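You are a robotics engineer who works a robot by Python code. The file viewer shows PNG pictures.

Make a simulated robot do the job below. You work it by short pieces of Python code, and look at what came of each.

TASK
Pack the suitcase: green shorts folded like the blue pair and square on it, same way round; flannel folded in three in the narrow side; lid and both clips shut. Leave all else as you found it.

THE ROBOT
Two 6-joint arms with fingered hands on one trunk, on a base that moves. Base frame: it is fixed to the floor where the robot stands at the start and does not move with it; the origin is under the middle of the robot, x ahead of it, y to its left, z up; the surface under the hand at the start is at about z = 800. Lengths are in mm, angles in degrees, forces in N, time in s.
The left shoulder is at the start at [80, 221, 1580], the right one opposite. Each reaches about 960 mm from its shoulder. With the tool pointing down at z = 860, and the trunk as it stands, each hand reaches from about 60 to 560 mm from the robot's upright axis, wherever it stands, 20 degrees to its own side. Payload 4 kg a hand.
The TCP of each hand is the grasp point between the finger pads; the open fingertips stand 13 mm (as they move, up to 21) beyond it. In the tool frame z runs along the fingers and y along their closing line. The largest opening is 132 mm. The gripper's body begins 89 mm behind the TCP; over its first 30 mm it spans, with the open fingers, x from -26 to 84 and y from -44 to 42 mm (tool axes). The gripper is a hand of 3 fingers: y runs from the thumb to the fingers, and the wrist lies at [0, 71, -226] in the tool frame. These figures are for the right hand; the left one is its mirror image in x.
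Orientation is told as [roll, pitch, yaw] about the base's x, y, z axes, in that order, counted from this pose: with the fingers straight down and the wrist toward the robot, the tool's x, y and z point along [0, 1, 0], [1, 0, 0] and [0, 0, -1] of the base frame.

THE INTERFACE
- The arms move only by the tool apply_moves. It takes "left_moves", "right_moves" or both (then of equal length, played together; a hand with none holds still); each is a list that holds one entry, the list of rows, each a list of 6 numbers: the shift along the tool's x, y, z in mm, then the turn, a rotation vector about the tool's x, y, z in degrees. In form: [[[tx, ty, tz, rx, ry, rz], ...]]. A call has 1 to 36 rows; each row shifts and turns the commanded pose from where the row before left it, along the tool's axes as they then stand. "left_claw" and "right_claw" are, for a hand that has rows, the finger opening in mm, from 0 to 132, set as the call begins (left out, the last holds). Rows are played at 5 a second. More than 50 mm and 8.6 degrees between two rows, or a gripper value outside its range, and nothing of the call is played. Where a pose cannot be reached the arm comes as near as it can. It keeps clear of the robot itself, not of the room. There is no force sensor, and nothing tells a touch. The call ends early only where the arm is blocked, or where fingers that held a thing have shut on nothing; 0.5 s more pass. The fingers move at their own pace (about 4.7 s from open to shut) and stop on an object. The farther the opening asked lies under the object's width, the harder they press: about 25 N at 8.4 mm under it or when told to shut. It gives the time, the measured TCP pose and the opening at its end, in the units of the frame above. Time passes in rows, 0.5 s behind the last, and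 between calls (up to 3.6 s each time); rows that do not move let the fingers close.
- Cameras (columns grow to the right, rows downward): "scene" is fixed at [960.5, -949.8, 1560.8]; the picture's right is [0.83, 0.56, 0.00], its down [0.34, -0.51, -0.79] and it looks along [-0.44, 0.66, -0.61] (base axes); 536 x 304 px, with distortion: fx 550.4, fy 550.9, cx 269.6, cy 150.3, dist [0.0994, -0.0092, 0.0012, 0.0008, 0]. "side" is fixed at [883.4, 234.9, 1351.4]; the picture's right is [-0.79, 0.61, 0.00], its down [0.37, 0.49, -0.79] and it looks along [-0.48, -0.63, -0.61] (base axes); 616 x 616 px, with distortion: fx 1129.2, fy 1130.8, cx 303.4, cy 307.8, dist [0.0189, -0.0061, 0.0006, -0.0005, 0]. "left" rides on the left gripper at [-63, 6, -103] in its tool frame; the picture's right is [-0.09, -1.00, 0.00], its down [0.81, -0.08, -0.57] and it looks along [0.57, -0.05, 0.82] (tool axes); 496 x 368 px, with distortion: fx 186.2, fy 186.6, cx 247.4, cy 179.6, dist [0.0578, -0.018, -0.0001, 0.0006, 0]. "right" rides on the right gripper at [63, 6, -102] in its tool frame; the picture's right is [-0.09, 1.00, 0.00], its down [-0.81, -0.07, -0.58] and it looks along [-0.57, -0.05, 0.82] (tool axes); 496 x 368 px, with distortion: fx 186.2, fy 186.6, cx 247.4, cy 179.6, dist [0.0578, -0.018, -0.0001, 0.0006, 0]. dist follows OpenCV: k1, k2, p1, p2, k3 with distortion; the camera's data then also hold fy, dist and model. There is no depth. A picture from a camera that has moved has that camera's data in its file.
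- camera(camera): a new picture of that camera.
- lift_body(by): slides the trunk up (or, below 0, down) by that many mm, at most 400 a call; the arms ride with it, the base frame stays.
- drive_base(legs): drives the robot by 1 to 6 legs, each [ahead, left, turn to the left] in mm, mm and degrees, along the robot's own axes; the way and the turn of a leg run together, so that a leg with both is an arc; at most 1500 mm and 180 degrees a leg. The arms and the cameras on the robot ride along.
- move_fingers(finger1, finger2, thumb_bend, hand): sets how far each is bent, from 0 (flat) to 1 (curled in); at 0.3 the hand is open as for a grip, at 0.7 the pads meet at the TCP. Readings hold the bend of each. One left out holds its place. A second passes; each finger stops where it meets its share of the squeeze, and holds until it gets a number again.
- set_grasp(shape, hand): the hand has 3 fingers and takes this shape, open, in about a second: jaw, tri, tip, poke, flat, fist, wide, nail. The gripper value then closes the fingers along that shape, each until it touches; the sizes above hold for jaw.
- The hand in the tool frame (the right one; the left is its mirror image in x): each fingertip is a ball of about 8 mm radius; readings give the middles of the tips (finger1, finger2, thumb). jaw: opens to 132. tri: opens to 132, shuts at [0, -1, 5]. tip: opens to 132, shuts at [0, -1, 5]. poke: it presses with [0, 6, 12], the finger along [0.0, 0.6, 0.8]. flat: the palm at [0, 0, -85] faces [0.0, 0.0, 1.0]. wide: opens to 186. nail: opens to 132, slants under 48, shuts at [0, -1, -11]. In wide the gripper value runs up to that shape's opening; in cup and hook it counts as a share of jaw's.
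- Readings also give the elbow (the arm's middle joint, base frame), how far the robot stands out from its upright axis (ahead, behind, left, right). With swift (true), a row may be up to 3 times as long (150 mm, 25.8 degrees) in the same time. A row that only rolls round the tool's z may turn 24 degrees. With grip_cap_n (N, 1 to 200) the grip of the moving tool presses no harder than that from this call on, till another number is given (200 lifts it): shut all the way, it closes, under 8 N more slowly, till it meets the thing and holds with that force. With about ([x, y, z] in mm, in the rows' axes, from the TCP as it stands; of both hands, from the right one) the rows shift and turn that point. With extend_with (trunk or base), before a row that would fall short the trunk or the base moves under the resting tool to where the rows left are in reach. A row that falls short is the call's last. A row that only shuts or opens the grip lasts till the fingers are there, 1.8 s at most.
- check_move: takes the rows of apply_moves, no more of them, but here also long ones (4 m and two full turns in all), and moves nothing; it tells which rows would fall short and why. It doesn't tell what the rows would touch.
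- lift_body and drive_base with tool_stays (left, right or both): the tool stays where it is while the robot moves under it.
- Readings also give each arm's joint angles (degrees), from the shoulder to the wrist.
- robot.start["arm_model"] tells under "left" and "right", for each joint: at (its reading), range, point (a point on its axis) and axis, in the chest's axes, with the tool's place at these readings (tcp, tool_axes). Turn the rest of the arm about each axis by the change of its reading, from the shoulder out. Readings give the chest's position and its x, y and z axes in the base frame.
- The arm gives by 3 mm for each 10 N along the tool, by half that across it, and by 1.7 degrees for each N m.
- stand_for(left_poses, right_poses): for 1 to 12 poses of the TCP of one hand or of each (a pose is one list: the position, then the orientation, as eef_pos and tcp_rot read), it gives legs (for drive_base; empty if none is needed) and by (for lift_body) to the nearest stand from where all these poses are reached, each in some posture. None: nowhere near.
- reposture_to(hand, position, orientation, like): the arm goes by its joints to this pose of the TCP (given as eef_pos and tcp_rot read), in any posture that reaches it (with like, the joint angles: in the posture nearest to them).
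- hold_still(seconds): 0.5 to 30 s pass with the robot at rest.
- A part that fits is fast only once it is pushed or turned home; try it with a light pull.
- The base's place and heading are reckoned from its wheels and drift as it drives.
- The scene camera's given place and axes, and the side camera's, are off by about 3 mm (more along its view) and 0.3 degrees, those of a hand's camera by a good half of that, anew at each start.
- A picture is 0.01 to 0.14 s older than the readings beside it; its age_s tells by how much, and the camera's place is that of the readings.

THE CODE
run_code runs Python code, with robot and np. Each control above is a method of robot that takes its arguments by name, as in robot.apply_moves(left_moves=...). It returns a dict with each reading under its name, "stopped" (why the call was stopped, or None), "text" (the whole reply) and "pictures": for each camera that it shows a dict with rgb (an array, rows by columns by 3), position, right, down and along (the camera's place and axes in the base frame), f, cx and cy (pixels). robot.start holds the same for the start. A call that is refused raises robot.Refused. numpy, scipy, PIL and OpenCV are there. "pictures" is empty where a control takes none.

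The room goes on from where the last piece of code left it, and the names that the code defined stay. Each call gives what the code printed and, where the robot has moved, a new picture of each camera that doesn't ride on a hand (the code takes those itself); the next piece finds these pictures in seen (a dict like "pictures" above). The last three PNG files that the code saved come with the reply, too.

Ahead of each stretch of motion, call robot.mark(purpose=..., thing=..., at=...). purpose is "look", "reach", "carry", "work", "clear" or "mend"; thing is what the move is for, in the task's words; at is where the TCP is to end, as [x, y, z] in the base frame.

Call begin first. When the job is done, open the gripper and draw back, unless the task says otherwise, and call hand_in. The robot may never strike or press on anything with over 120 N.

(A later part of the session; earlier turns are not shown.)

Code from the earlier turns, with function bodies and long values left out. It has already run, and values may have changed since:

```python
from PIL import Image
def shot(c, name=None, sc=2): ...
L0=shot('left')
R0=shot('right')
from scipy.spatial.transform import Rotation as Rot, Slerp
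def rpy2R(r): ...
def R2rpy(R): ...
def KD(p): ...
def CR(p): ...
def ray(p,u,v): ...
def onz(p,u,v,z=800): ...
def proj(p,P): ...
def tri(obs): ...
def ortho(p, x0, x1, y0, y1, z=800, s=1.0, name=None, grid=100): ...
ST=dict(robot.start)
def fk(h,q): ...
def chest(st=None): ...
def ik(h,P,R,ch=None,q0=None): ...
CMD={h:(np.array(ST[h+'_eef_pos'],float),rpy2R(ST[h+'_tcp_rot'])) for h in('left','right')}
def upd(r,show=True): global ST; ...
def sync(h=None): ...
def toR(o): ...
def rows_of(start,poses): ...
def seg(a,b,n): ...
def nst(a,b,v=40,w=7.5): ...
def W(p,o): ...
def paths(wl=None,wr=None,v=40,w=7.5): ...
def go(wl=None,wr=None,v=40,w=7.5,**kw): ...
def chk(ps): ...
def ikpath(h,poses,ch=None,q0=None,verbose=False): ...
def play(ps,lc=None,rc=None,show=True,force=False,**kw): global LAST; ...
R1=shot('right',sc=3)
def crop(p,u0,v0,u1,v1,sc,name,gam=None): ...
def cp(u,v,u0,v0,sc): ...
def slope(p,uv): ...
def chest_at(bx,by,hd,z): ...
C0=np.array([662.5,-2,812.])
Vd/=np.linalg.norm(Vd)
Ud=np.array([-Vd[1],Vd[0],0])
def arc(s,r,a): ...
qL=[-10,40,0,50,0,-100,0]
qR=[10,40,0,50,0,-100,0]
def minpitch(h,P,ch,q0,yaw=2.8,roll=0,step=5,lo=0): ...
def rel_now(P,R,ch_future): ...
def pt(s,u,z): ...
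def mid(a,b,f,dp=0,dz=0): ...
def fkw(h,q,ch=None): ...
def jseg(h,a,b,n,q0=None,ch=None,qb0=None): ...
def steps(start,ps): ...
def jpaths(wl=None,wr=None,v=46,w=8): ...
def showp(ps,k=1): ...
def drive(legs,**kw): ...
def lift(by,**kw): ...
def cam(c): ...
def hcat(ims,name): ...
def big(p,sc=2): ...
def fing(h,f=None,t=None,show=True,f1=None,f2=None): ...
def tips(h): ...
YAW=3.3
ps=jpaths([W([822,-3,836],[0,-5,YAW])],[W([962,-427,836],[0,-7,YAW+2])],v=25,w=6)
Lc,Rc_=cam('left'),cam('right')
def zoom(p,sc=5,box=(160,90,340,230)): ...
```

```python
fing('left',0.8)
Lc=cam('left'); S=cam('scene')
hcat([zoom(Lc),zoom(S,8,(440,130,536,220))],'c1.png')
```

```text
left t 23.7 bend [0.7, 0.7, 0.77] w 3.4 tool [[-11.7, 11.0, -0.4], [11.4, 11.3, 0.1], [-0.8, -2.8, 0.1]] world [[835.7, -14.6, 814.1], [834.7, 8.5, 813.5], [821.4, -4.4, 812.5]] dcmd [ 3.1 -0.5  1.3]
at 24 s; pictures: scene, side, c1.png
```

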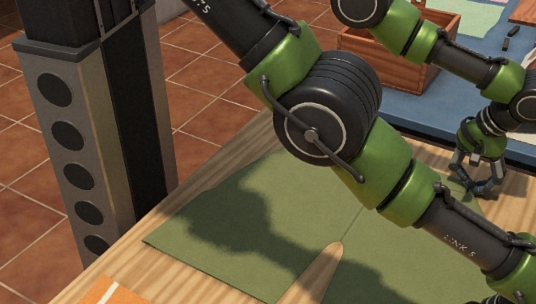

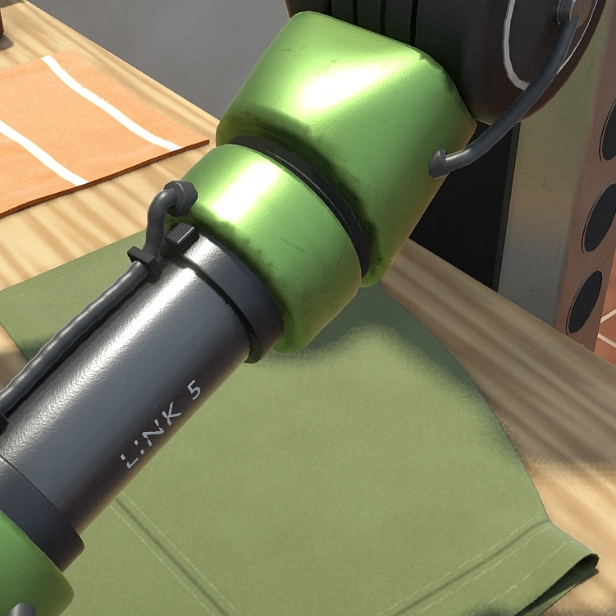

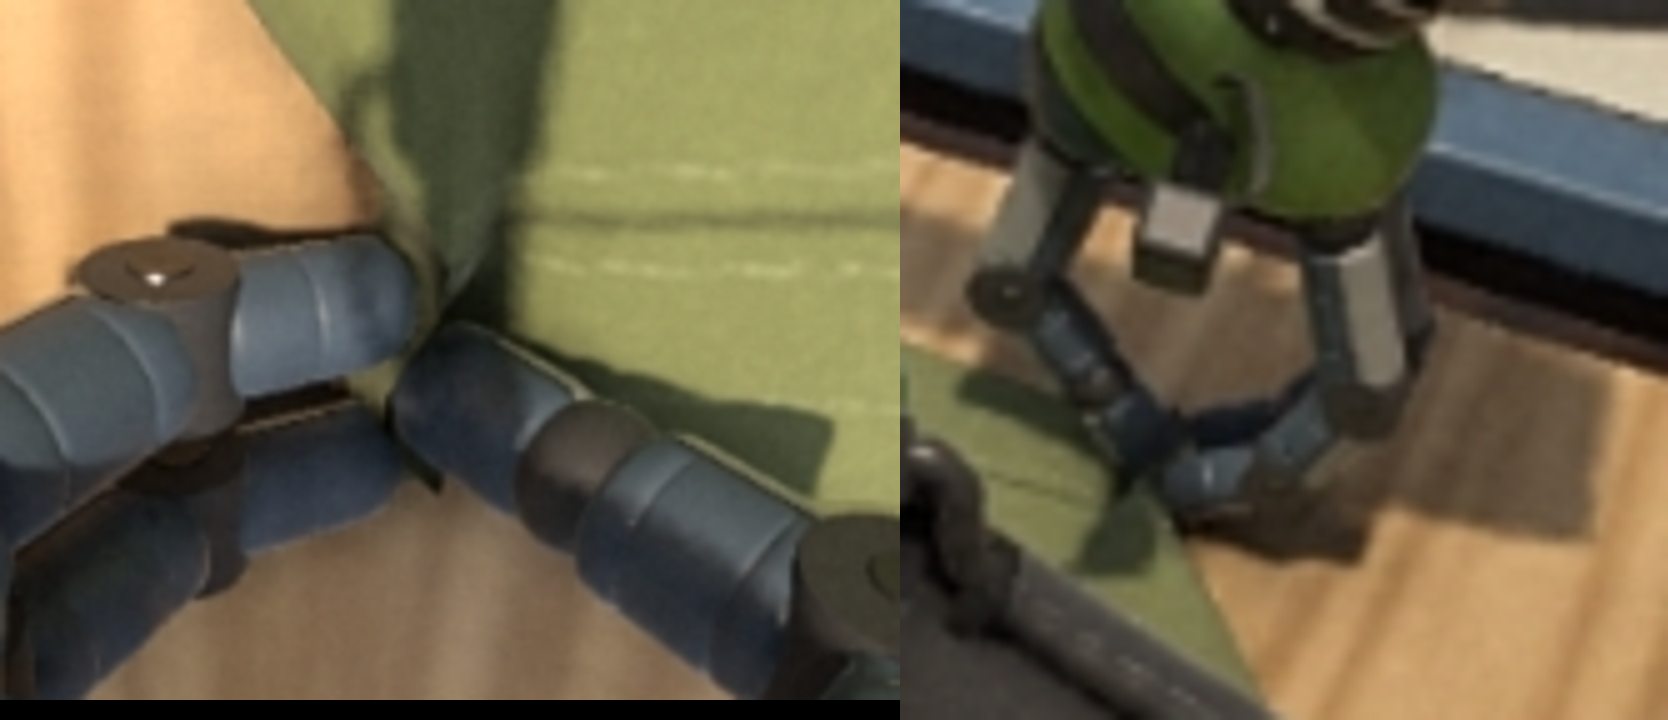

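```python
fing('right',0.8)
Rc_=cam('right')
robot.mark(purpose='work',thing='green shorts (fold far leg over near leg)',at=[400,-470,825])
ps=jpaths([W([812,-4,835],[0,-9,YAW]),W([795,-6,875],[0,-26,YAW])],[W([952,-429,836],[0,-9,YAW+2]),W([935,-430,890],[0,-28,YAW+2])],v=20,w=6)
play(ps)
tips('left');tips('right')
Ld,Rd=cam('left'),cam('right')
hcat([big(Ld),big(Rd)],'c1.png'); hcat([zoom(Rc_),zoom(Rd)],'c2.png')
```

```text
right t 25.1 bend [0.72, 0.71, 0.76] w 1.5 tool [[12.1, 8.0, -1.4], [-12.5, 10.7, -0.3], [-0.5, -3.5, 0.3]] world [[971.0, -415.4, 814.7], [976.0, -439.7, 814.0], [960.9, -429.0, 812.0]] dcmd [ 4.3 -0.2  0.1]
TEXT ["left joints allow a turn about the tool's z of: [150.0, -180.0]", "right joints allow a turn about the tool's z of: [160.0, -180.0]"]
t 27.1 stopped None base [316.1, -343.7, 14.9] chest [319.1, -342.0, 1480.1]
  left [795.9, -6.2, 874.9] [0.0, -25.7, 3.5] w 2.9 q [-1.5, 8.1, 0.0, 87.5, -2.5, -109.6, -10.5] dcmd [ 0.9 -0.2 -0.1]
  right [935.8, -430.4, 889.5] [-0.2, -28.0, 5.3] w 0.6 q [1.8, 10.8, 0.0, 86.2, 1.5, -108.8, 8.1] dcmd [ 0.8 -0.4 -0.5]
left t 27.1 bend [0.73, 0.74, 0.69] w 2.9 tool [[-11.5, 4.4, 0.1], [12.0, 1.7, -1.8], [0.5, -7.5, 2.9]] world [[800.6, -17.4, 876.7], [795.9, 5.8, 877.3], [790.4, -6.0, 869.0]] dcmd [ 0.9 -0.2 -0.1]
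right t 27.1 bend [0.75, 0.75, 0.72] w 0.6 tool [[12.1, -0.1, -3.2], [-11.6, 1.5, -3.3], [-1.0, -8.5, 2.8]] world [[933.1, -418.5, 892.2], [936.6, -442.0, 893.2], [929.7, -432.0, 883.0]] dcmd [ 0.8 -0.4 -0.5]
at 27 s; pictures: scene, side, c1.png, c2.png
```

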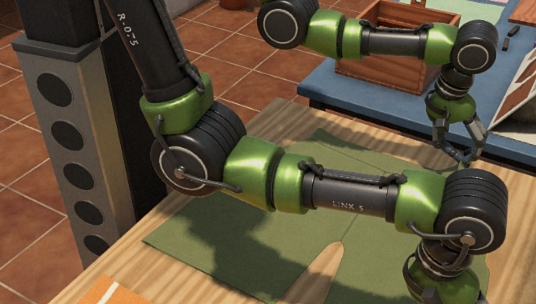

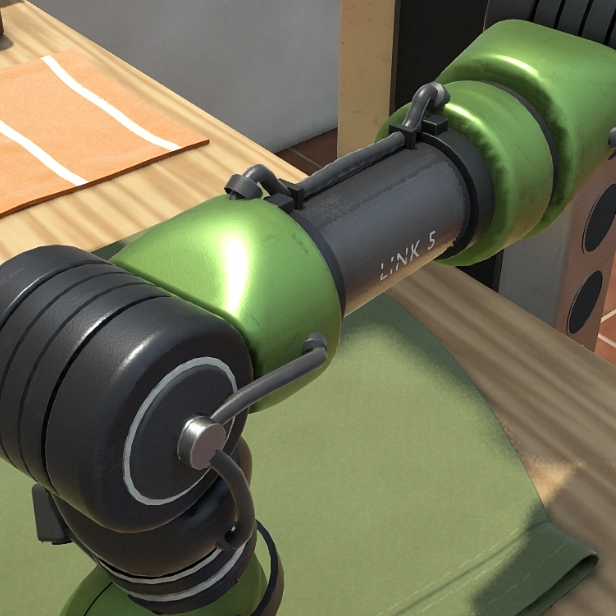

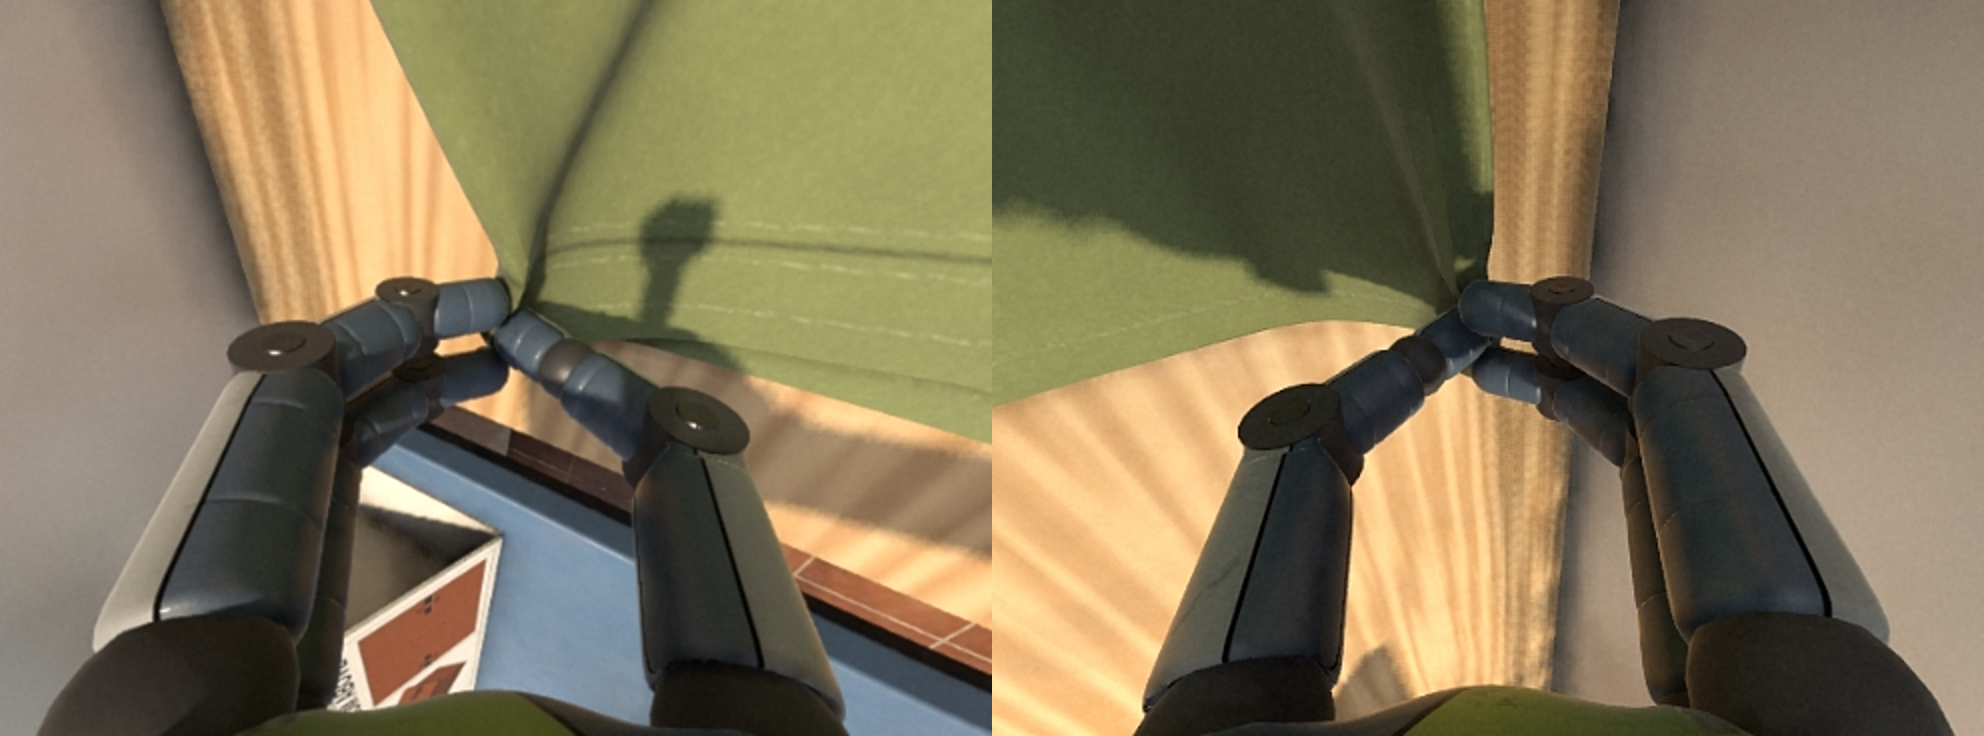

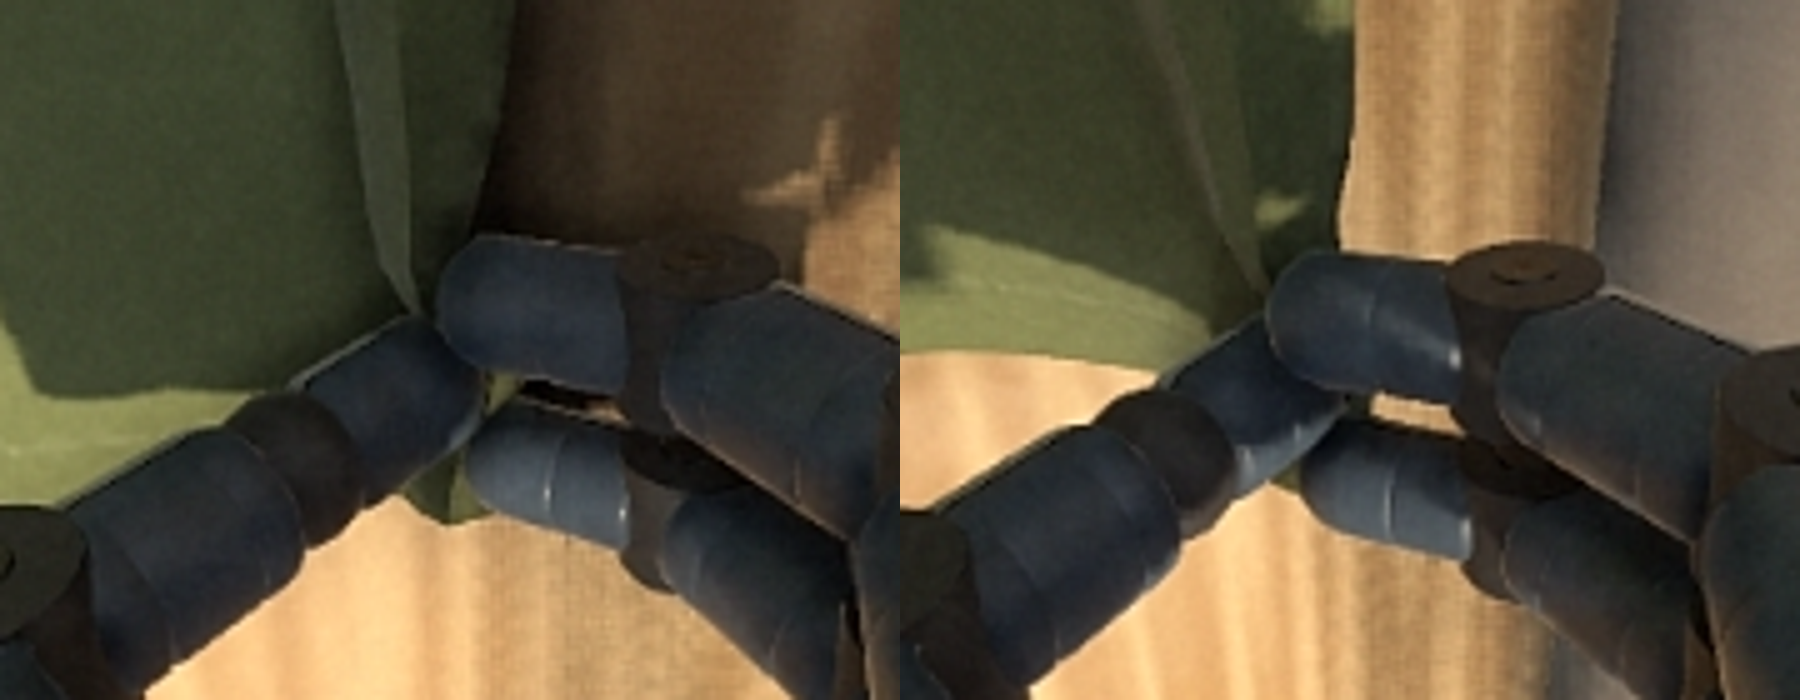

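```python
OFF=np.array([-7.5,10,0])   # present reckoning minus fixed-camera frame
def pu(s,u,h): return pt(s,u,808+h)+OFF
for h in('left','right'):
    d=CMD[h][0]-OFF-C0; print(h,'s',d@Vd,'u',d@Ud)
sL,sR=19,450
ps=jpaths([W(pu(sL,112,112),[0,-38,YAW])],[W(pu(sR,205,112),[0,-40,YAW+2])],v=20,w=5)
ch2=(chest()[0]+[0,0,100],chest()[1])
print(minpitch('right',pu(sR,150,250),ch2,qR),minpitch('right',pu(sR,90,275),ch2,qR),minpitch('left',pu(sL,90,142),ch2,qL))
ch3=(ch2[0]-Ud*180,ch2[1])
for u,hh in[(-90,275),(-180,225),(-250,140),(-285,60),(-296,15)]: print('R',u,hh,minpitch('right',pu(sR,u,hh),ch3,qR))
for u,hh in[(-90,142),(-130,110),(-160,60),(-178,15)]: print('L',u,hh,minpitch('left',pu(sL,u,hh),ch3,qL))
play(ps)
lift(100,tool_stays='left')
tips('left');tips('right')
hcat([big(cam('left')),big(cam('right'))],'c1.png')
```

```text
left s 20.757665028925725 u 139.15861217526896
right s 451.0350985023085 u 258.47889646741544
-40 -40 -20
R -90 275 -40
R -180 225 -30
R -250 140 -15
R -285 60 0
R -296 15 0
L -90 142 -20
L -130 110 -15
L -160 60 -5
L -178 15 0
TEXT ["left joints allow a turn about the tool's z of: [150.0, -180.0]", "right joints allow a turn about the tool's z of: [150.0, -180.0]"]
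t 28.6 stopped None base [316.1, -343.7, 14.9] chest [317.9, -342.3, 1480.1]
  left [768.7, -5.8, 919.8] [-0.1, -37.7, 3.5] w 2.9 q [0.9, -2.7, 0.0, 105.4, -0.5, -105.0, -12.4] dcmd [ 0.9 -0.2 -0.2]
  right [882.1, -432.1, 918.7] [-0.1, -40.1, 5.3] w 0.4 q [-0.9, -4.1, 0.0, 106.2, -0.1, -101.9, 10.4] dcmd [ 0.6 -0.5 -1.3]
t 30.7 stopped None base [316.1, -343.7, 14.9] chest [318.8, -341.9, 1579.0]
  left [769.6, -5.4, 919.0] [0.2, -38.0, 3.3] w 2.9 q [0.8, -2.4, 0.0, 88.4, -0.6, -87.8, -12.1] dcmd [0. 0. 0.]
  right [882.2, -431.7, 1018.2] [-0.1, -40.0, 5.3] w 0.6 q [-0.9, -4.2, 0.0, 106.3, -0.1, -102.1, 10.5] dcmd [0. 0. 0.]
left t 30.7 bend [0.73, 0.74, 0.69] w 2.9 tool [[-11.5, 4.4, 0.1], [12.0, 1.7, -1.8], [0.5, -7.5, 2.9]] world [[773.8, -16.7, 921.6], [769.1, 6.6, 921.5], [765.5, -5.1, 912.1]] dcmd [0. 0. 0.]
right t 30.7 bend [0.75, 0.75, 0.72] w 0.6 tool [[12.1, -0.1, -3.2], [-11.6, 1.5, -3.3], [-1.0, -8.5, 2.8]] world [[879.0, -419.8, 1020.6], [882.3, -443.3, 1021.7], [877.6, -433.1, 1010.6]] dcmd [0. 0. 0.]
at 31 s; pictures: scene, side, c1.png
```

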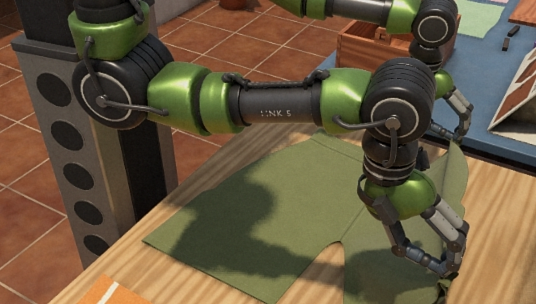

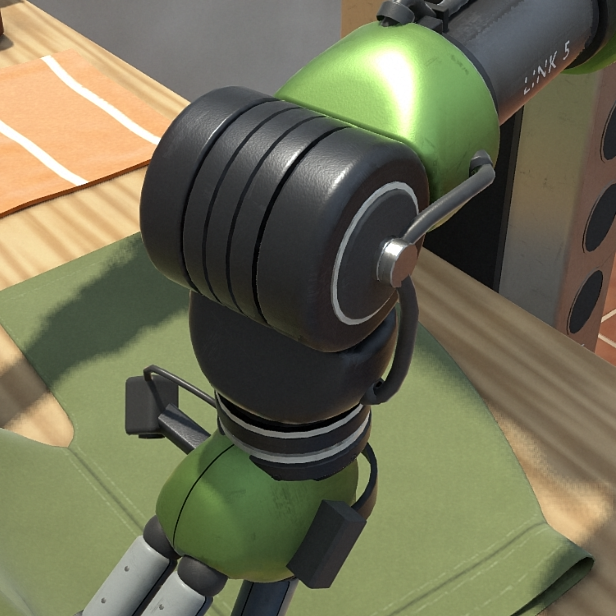

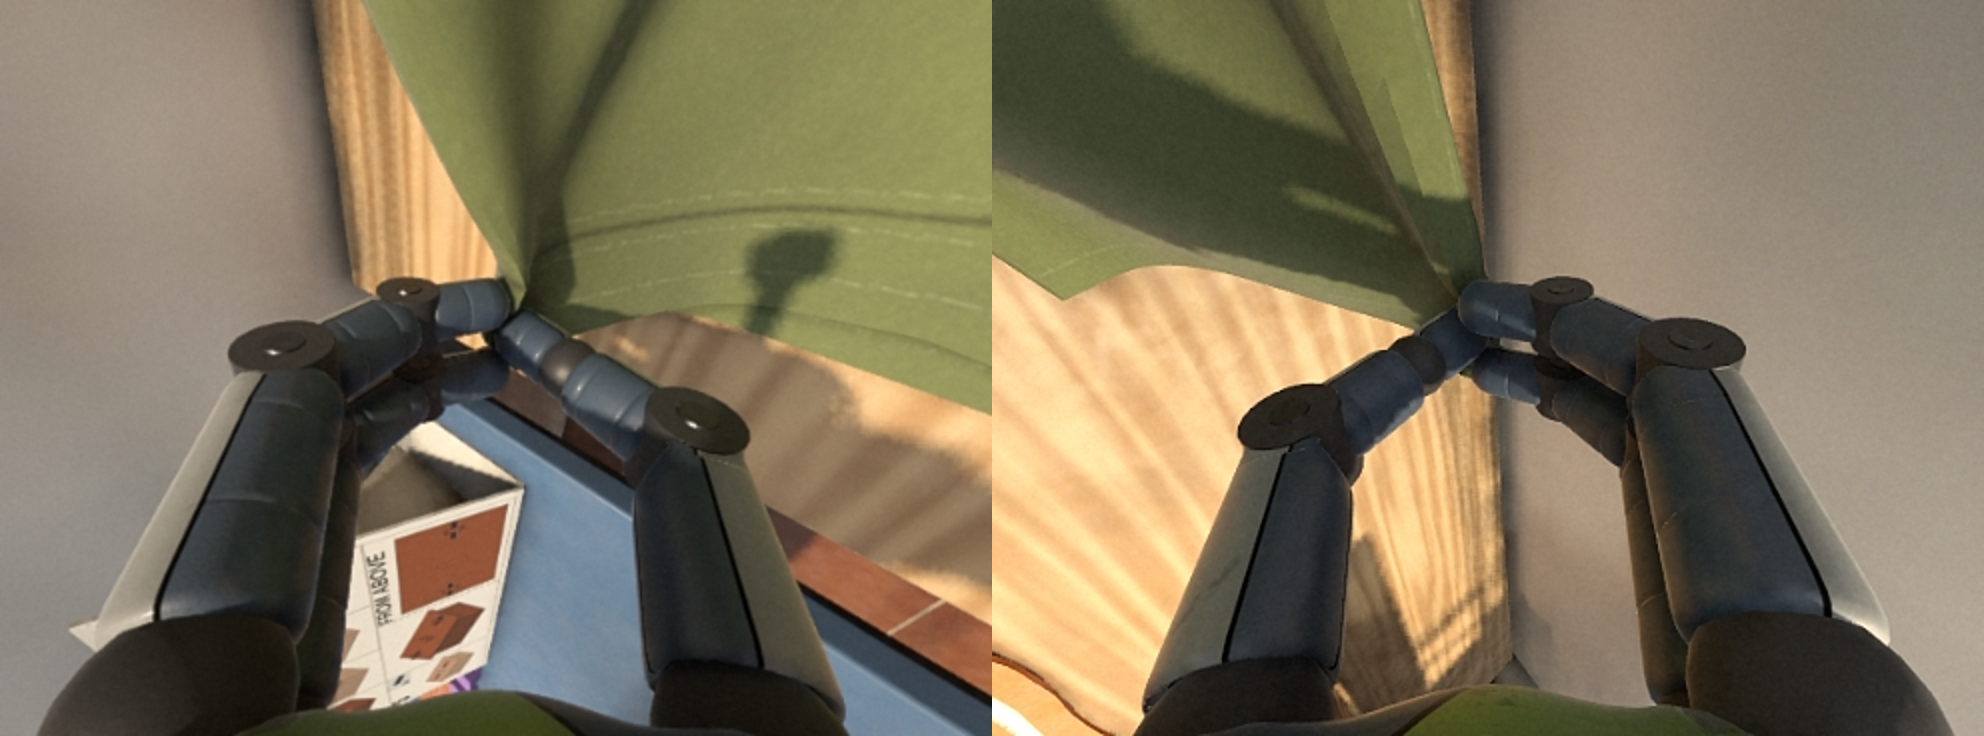

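```python
ps=jpaths([W(pu(sL,102,128),[0,-38,YAW]),W(pu(sL,90,142),[0,-38,YAW])],[W(pu(sR,150,250),[0,-43,YAW+2]),W(pu(sR,90,278),[0,-44,YAW+2])],v=22,w=5)
play(ps)
def leg_world(d,turn=0):
    hd=ST['robot x, y, heading'][2]+turn/2; t=np.radians(turn)/2
    a=Rot.from_euler('z',-hd,degrees=True).apply([d[0],d[1],0])/(np.sinc(t/np.pi))
    return [float(a[0]),float(a[1]),float(turn)]
Sa=cam('scene')
drive([leg_world(-Ud*180)])
tips('left');tips('right')
hcat([big(cam('left')),big(cam('right'))],'c1.png'); big(cam('scene'),3).save('c2.png')
```

```text
TEXT ["left joints allow a turn about the tool's z of: [150.0, -190.0]", "right joints allow a turn about the tool's z of: [140.0, -190.0]"]
t 33.2 stopped None base [316.1, -343.7, 14.9] chest [317.3, -342.4, 1578.9]
  left [745.2, -6.5, 950.3] [0.2, -38.0, 3.3] w 2.9 q [1.8, -6.5, 0.0, 97.8, -0.6, -93.2, -13.2] dcmd [-0.6  0.1  0.3]
  right [766.4, -437.5, 1086.7] [0.2, -43.9, 5.1] w 0.6 q [-7.9, -22.2, 0.0, 132.2, -1.1, -106.1, 17.1] dcmd [-0.3 -0.4  0.7]
t 34.7 stopped None base [133.8, -352.4, 14.6] chest [127.4, -351.9, 1578.9]
  left [559.8, -15.7, 952.8] [-0.4, -38.2, 3.1] w 2.9 q [2.1, -6.2, 0.0, 97.5, -0.2, -93.4, -14.0] dcmd [0. 0. 0.]
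  right [580.5, -446.7, 1088.8] [0.2, -44.3, 5.0] w 0.4 q [-7.8, -22.0, 0.0, 131.9, -1.1, -106.1, 17.1] dcmd [0. 0. 0.]
['stands out: [520.0, 290.0, 300.0, 300.0]']
left t 34.7 bend [0.73, 0.74, 0.69] w 2.9 tool [[-11.5, 4.4, 0.1], [12.0, 1.7, -1.8], [0.5, -7.5, 2.9]] world [[563.9, -27.0, 955.5], [559.4, -3.7, 955.2], [555.7, -15.4, 945.9]] dcmd [0. 0. 0.]
right t 34.7 bend [0.75, 0.75, 0.72] w 0.4 tool [[12.1, -0.1, -3.2], [-11.6, 1.5, -3.3], [-1.0, -8.5, 2.8]] world [[577.1, -434.9, 1091.1], [580.3, -458.4, 1092.2], [576.5, -448.0, 1080.9]] dcmd [0. 0. 0.]
at 36 s; pictures: scene, side, c1.png, c2.png
```

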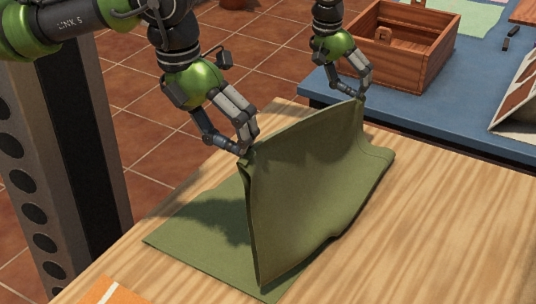

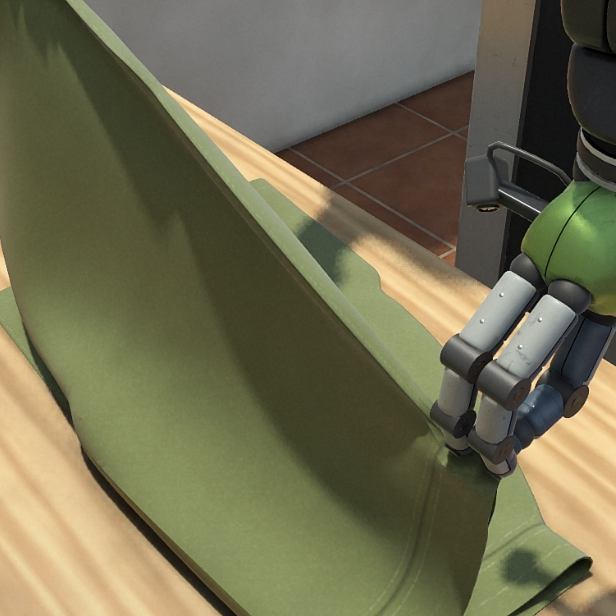

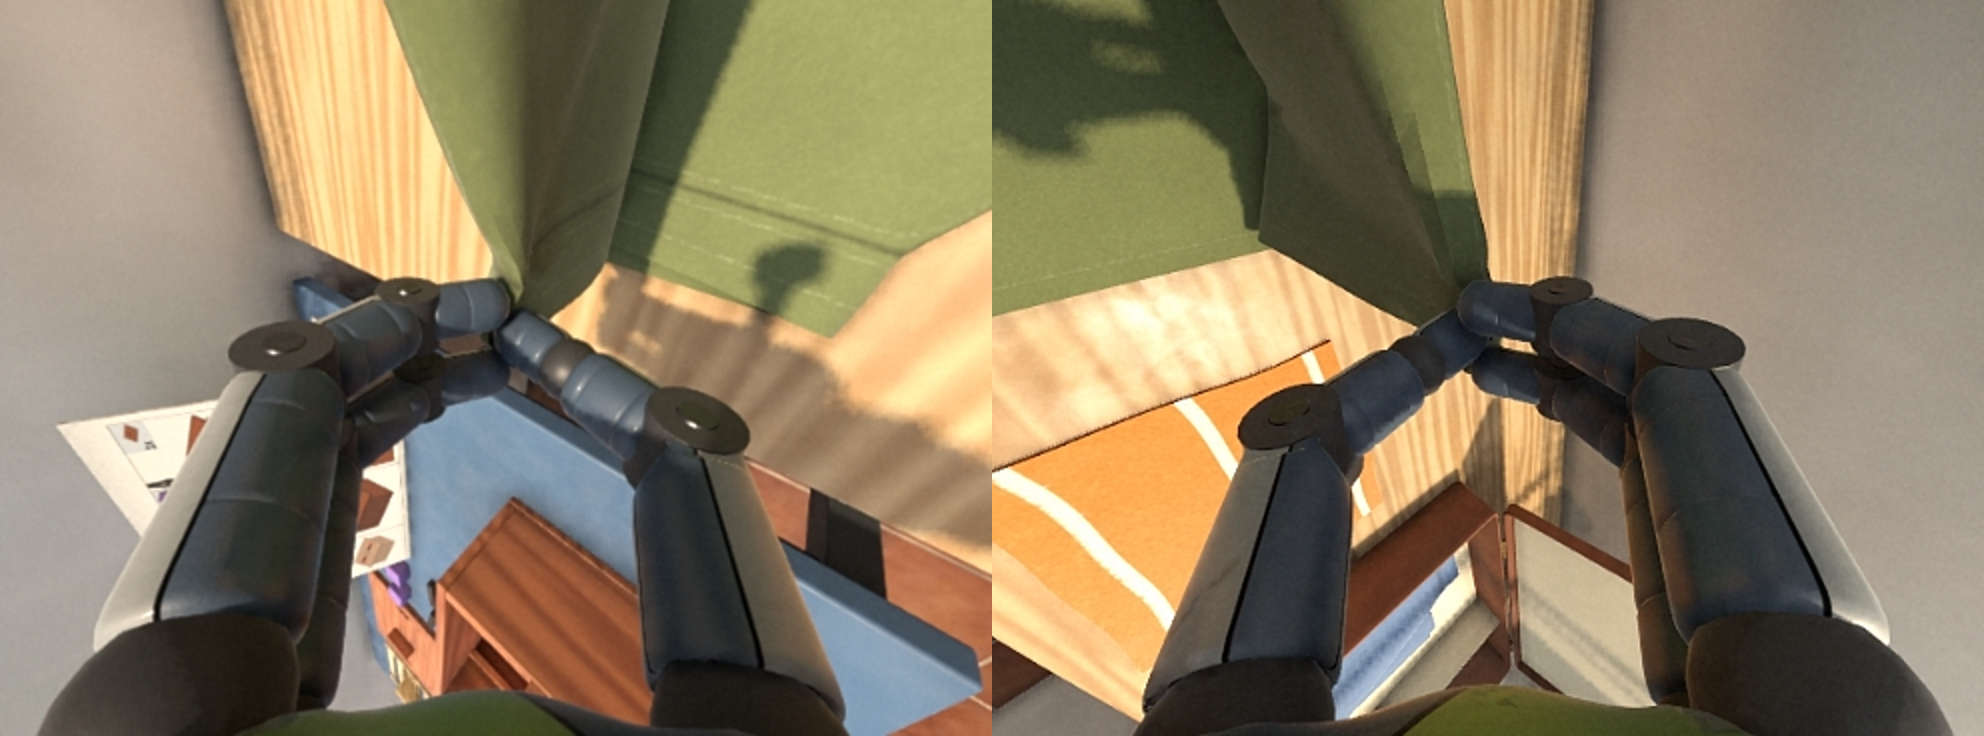

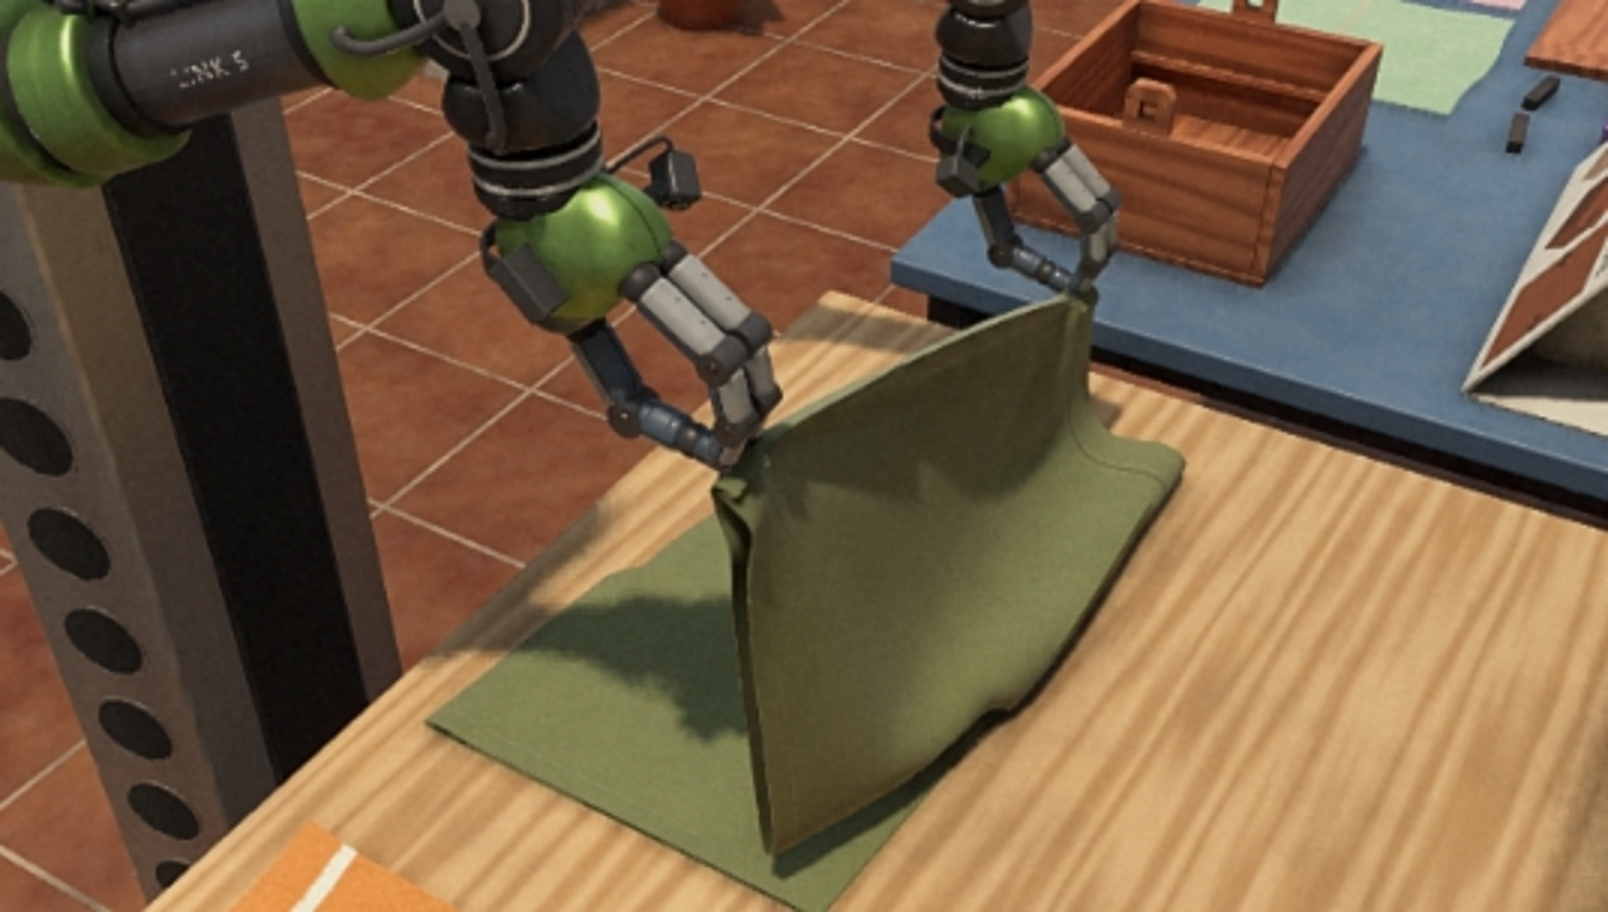

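```python
S=cam('scene');Rr=cam('right');Ll=cam('left');SD=cam('side')
# current reckoning offset from known points
print('flannel corner',onz(Rr,*cp(1330-992,341,0,0,2),806).round(), 'was', onz(R1,*cp(650,310,0,0,3),806).round())
print('near waist corner',onz(Ll,*cp(833,338,0,0,2),812).round(), 'was', onz(L0,*cp(651,198,0,0,2),812).round())
print('near waist seam',onz(Ll,*cp(901,256,0,0,2),812).round(), 'was', onz(L0,*cp(676,122,0,0,2),812).round())
def shifted(p,off): q=dict(p); q['position']=np.array(p['position'])+off; return q
X,e=tri([(shifted(S,OFF),*cp(773,857,0,0,3)),(Rr,*cp(268,240,0,0,2))]); print(X,e); d=X-OFF-C0; print(d@Vd,d@Ud)
print('lower inner hem corner',onz(R0,*cp(957,269,0,0,2),805).round())
ortho(Rr,330,760,-900,-380,z=805,s=2,grid=50,name='o1.png')
ortho(Ll,400,760,-150,120,z=808,s=2,grid=50,name='o2.png')
```

```text
flannel corner [ 629. -570.  806.] was [ 638. -837.  806.]
near waist corner [470.  -3. 812.] was [468. -11. 812.]
near waist seam [469. -43. 812.] was [468. -52. 812.]
[ 599.84230536 -458.48989554  816.29350237] [5.1, 5.1]
463.27462822509136 -77.66474594535067
lower inner hem corner [ 653. -480.  805.]
at 38 s; pictures: o1.png, o2.png
```

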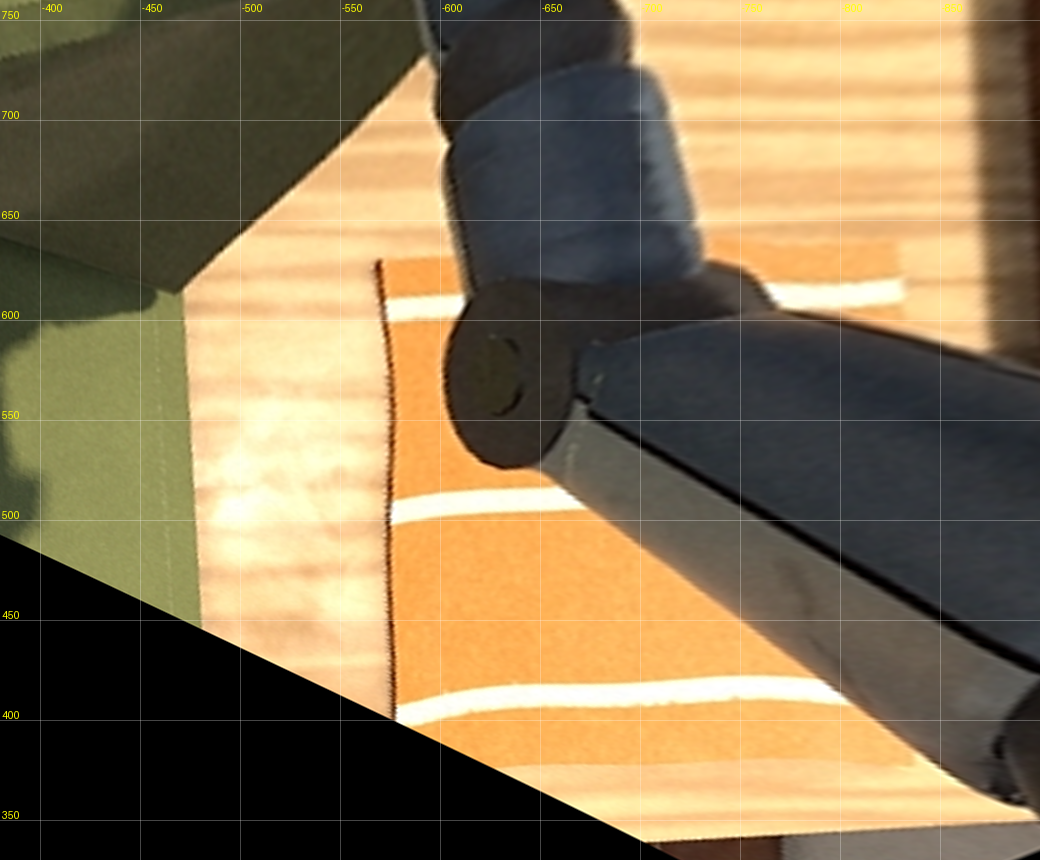

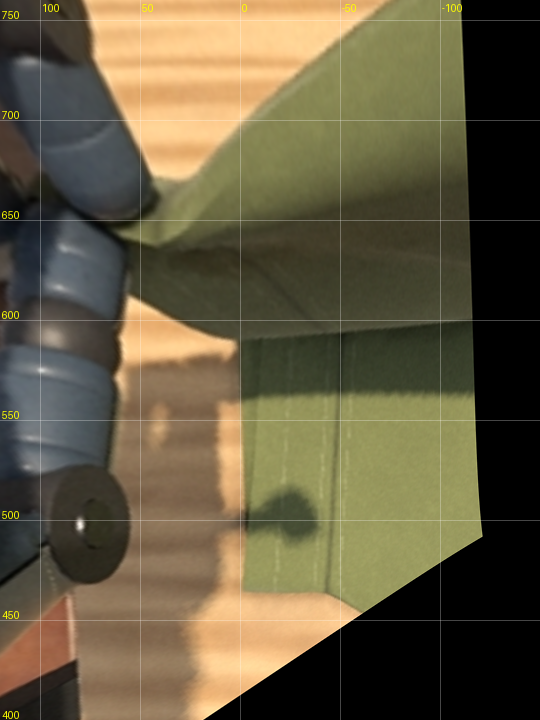

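```python
OFF=np.array([-1,10,0.])
sL,sR=22,455
wl=[W(pu(sL,-100,142),[0,-36,YAW]),W(pu(sL,-103,132),[0,-35,YAW]),W(pu(sL,-125,90),[0,-28,YAW]),W(pu(sL,-158,48),[0,-22,YAW]),W(pu(sL,-172,28),[0,-18,YAW])]
wr=[W(pu(sR,-56,282),[0,-44,YAW+1]),W(pu(sR,-68,255),[0,-42,YAW+1]),W(pu(sR,-160,160),[0,-34,YAW]),W(pu(sR,-255,65),[0,-24,YAW-1]),W(pu(sR,-287,30),[0,-18,YAW-2])]
ps=paths(wl,wr,v=[12,10,20,20,12],w=5)
for h in ps: print(ikpath(h,ps[h])[1].round(1))
robot.mark(purpose='work',thing='green shorts (fold far leg over near leg)',at=[float(x) for x in wr[-1][0]])
play(ps)
tips('left');tips('right')
S=cam('scene');Rr=cam('right');Ll=cam('left');SD=cam('side')
hcat([big(Ll),big(Rr)],'c1.png'); big(S,3).save('c2.png')
hcat([ortho(S,320,740,-560,60,z=812,s=1.5,grid=50),ortho(SD,320,740,-560,60,z=812,s=1.5,grid=50)],'o1.png')
```

```text
[0. 0. 0. 0. 0. 0. 0. 0. 0. 0. 0. 0. 0. 0. 0. 0. 0. 0. 0. 0. 0. 0. 0. 0.
 0.]
[0. 0. 0. 0. 0. 0. 0. 0. 0. 0. 0. 0. 0. 0. 0. 0. 0. 0. 0. 0. 0. 0. 0. 0.
 0.]
TEXT ["left joints allow a turn about the tool's z of: [150.0, -180.0]", "right joints allow a turn about the tool's z of: [120.0, -230.0]"]
t 43.6 stopped None base [134.3, -352.4, 14.6] chest [137.2, -351.0, 1578.9]
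  left [495.0, -22.6, 834.4] [0.0, -17.9, 3.5] w 2.9 q [1.0, -1.2, 0.0, 74.9, -4.6, -95.3, -11.9] dcmd [ 4.2 -0.3 -1.6]
  right [401.6, -459.9, 837.5] [0.0, -17.6, 1.1] w 0.4 q [-18.1, -29.3, 0.0, 98.1, 11.6, -88.1, 29.4] dcmd [ 4.7  0.5 -0.5]
left t 43.6 bend [0.73, 0.75, 0.69] w 2.9 tool [[-11.5, 4.4, 0.1], [11.9, 1.8, -2.8], [-0.6, -9.4, 2.4]] world [[499.9, -33.8, 835.7], [495.1, -10.7, 837.6], [486.8, -23.7, 829.2]] dcmd [ 4.2 -0.3 -1.6]
right t 43.6 bend [0.75, 0.75, 0.72] w 0.4 tool [[12.1, -0.1, -3.2], [-11.6, 1.5, -3.3], [-1.0, -8.5, 2.8]] world [[400.3, -447.8, 840.5], [402.3, -471.5, 841.1], [394.4, -461.0, 832.3]] dcmd [ 4.7  0.5 -0.5]
at 44 s; pictures: scene, side, c1.png, c2.png, o1.png
```

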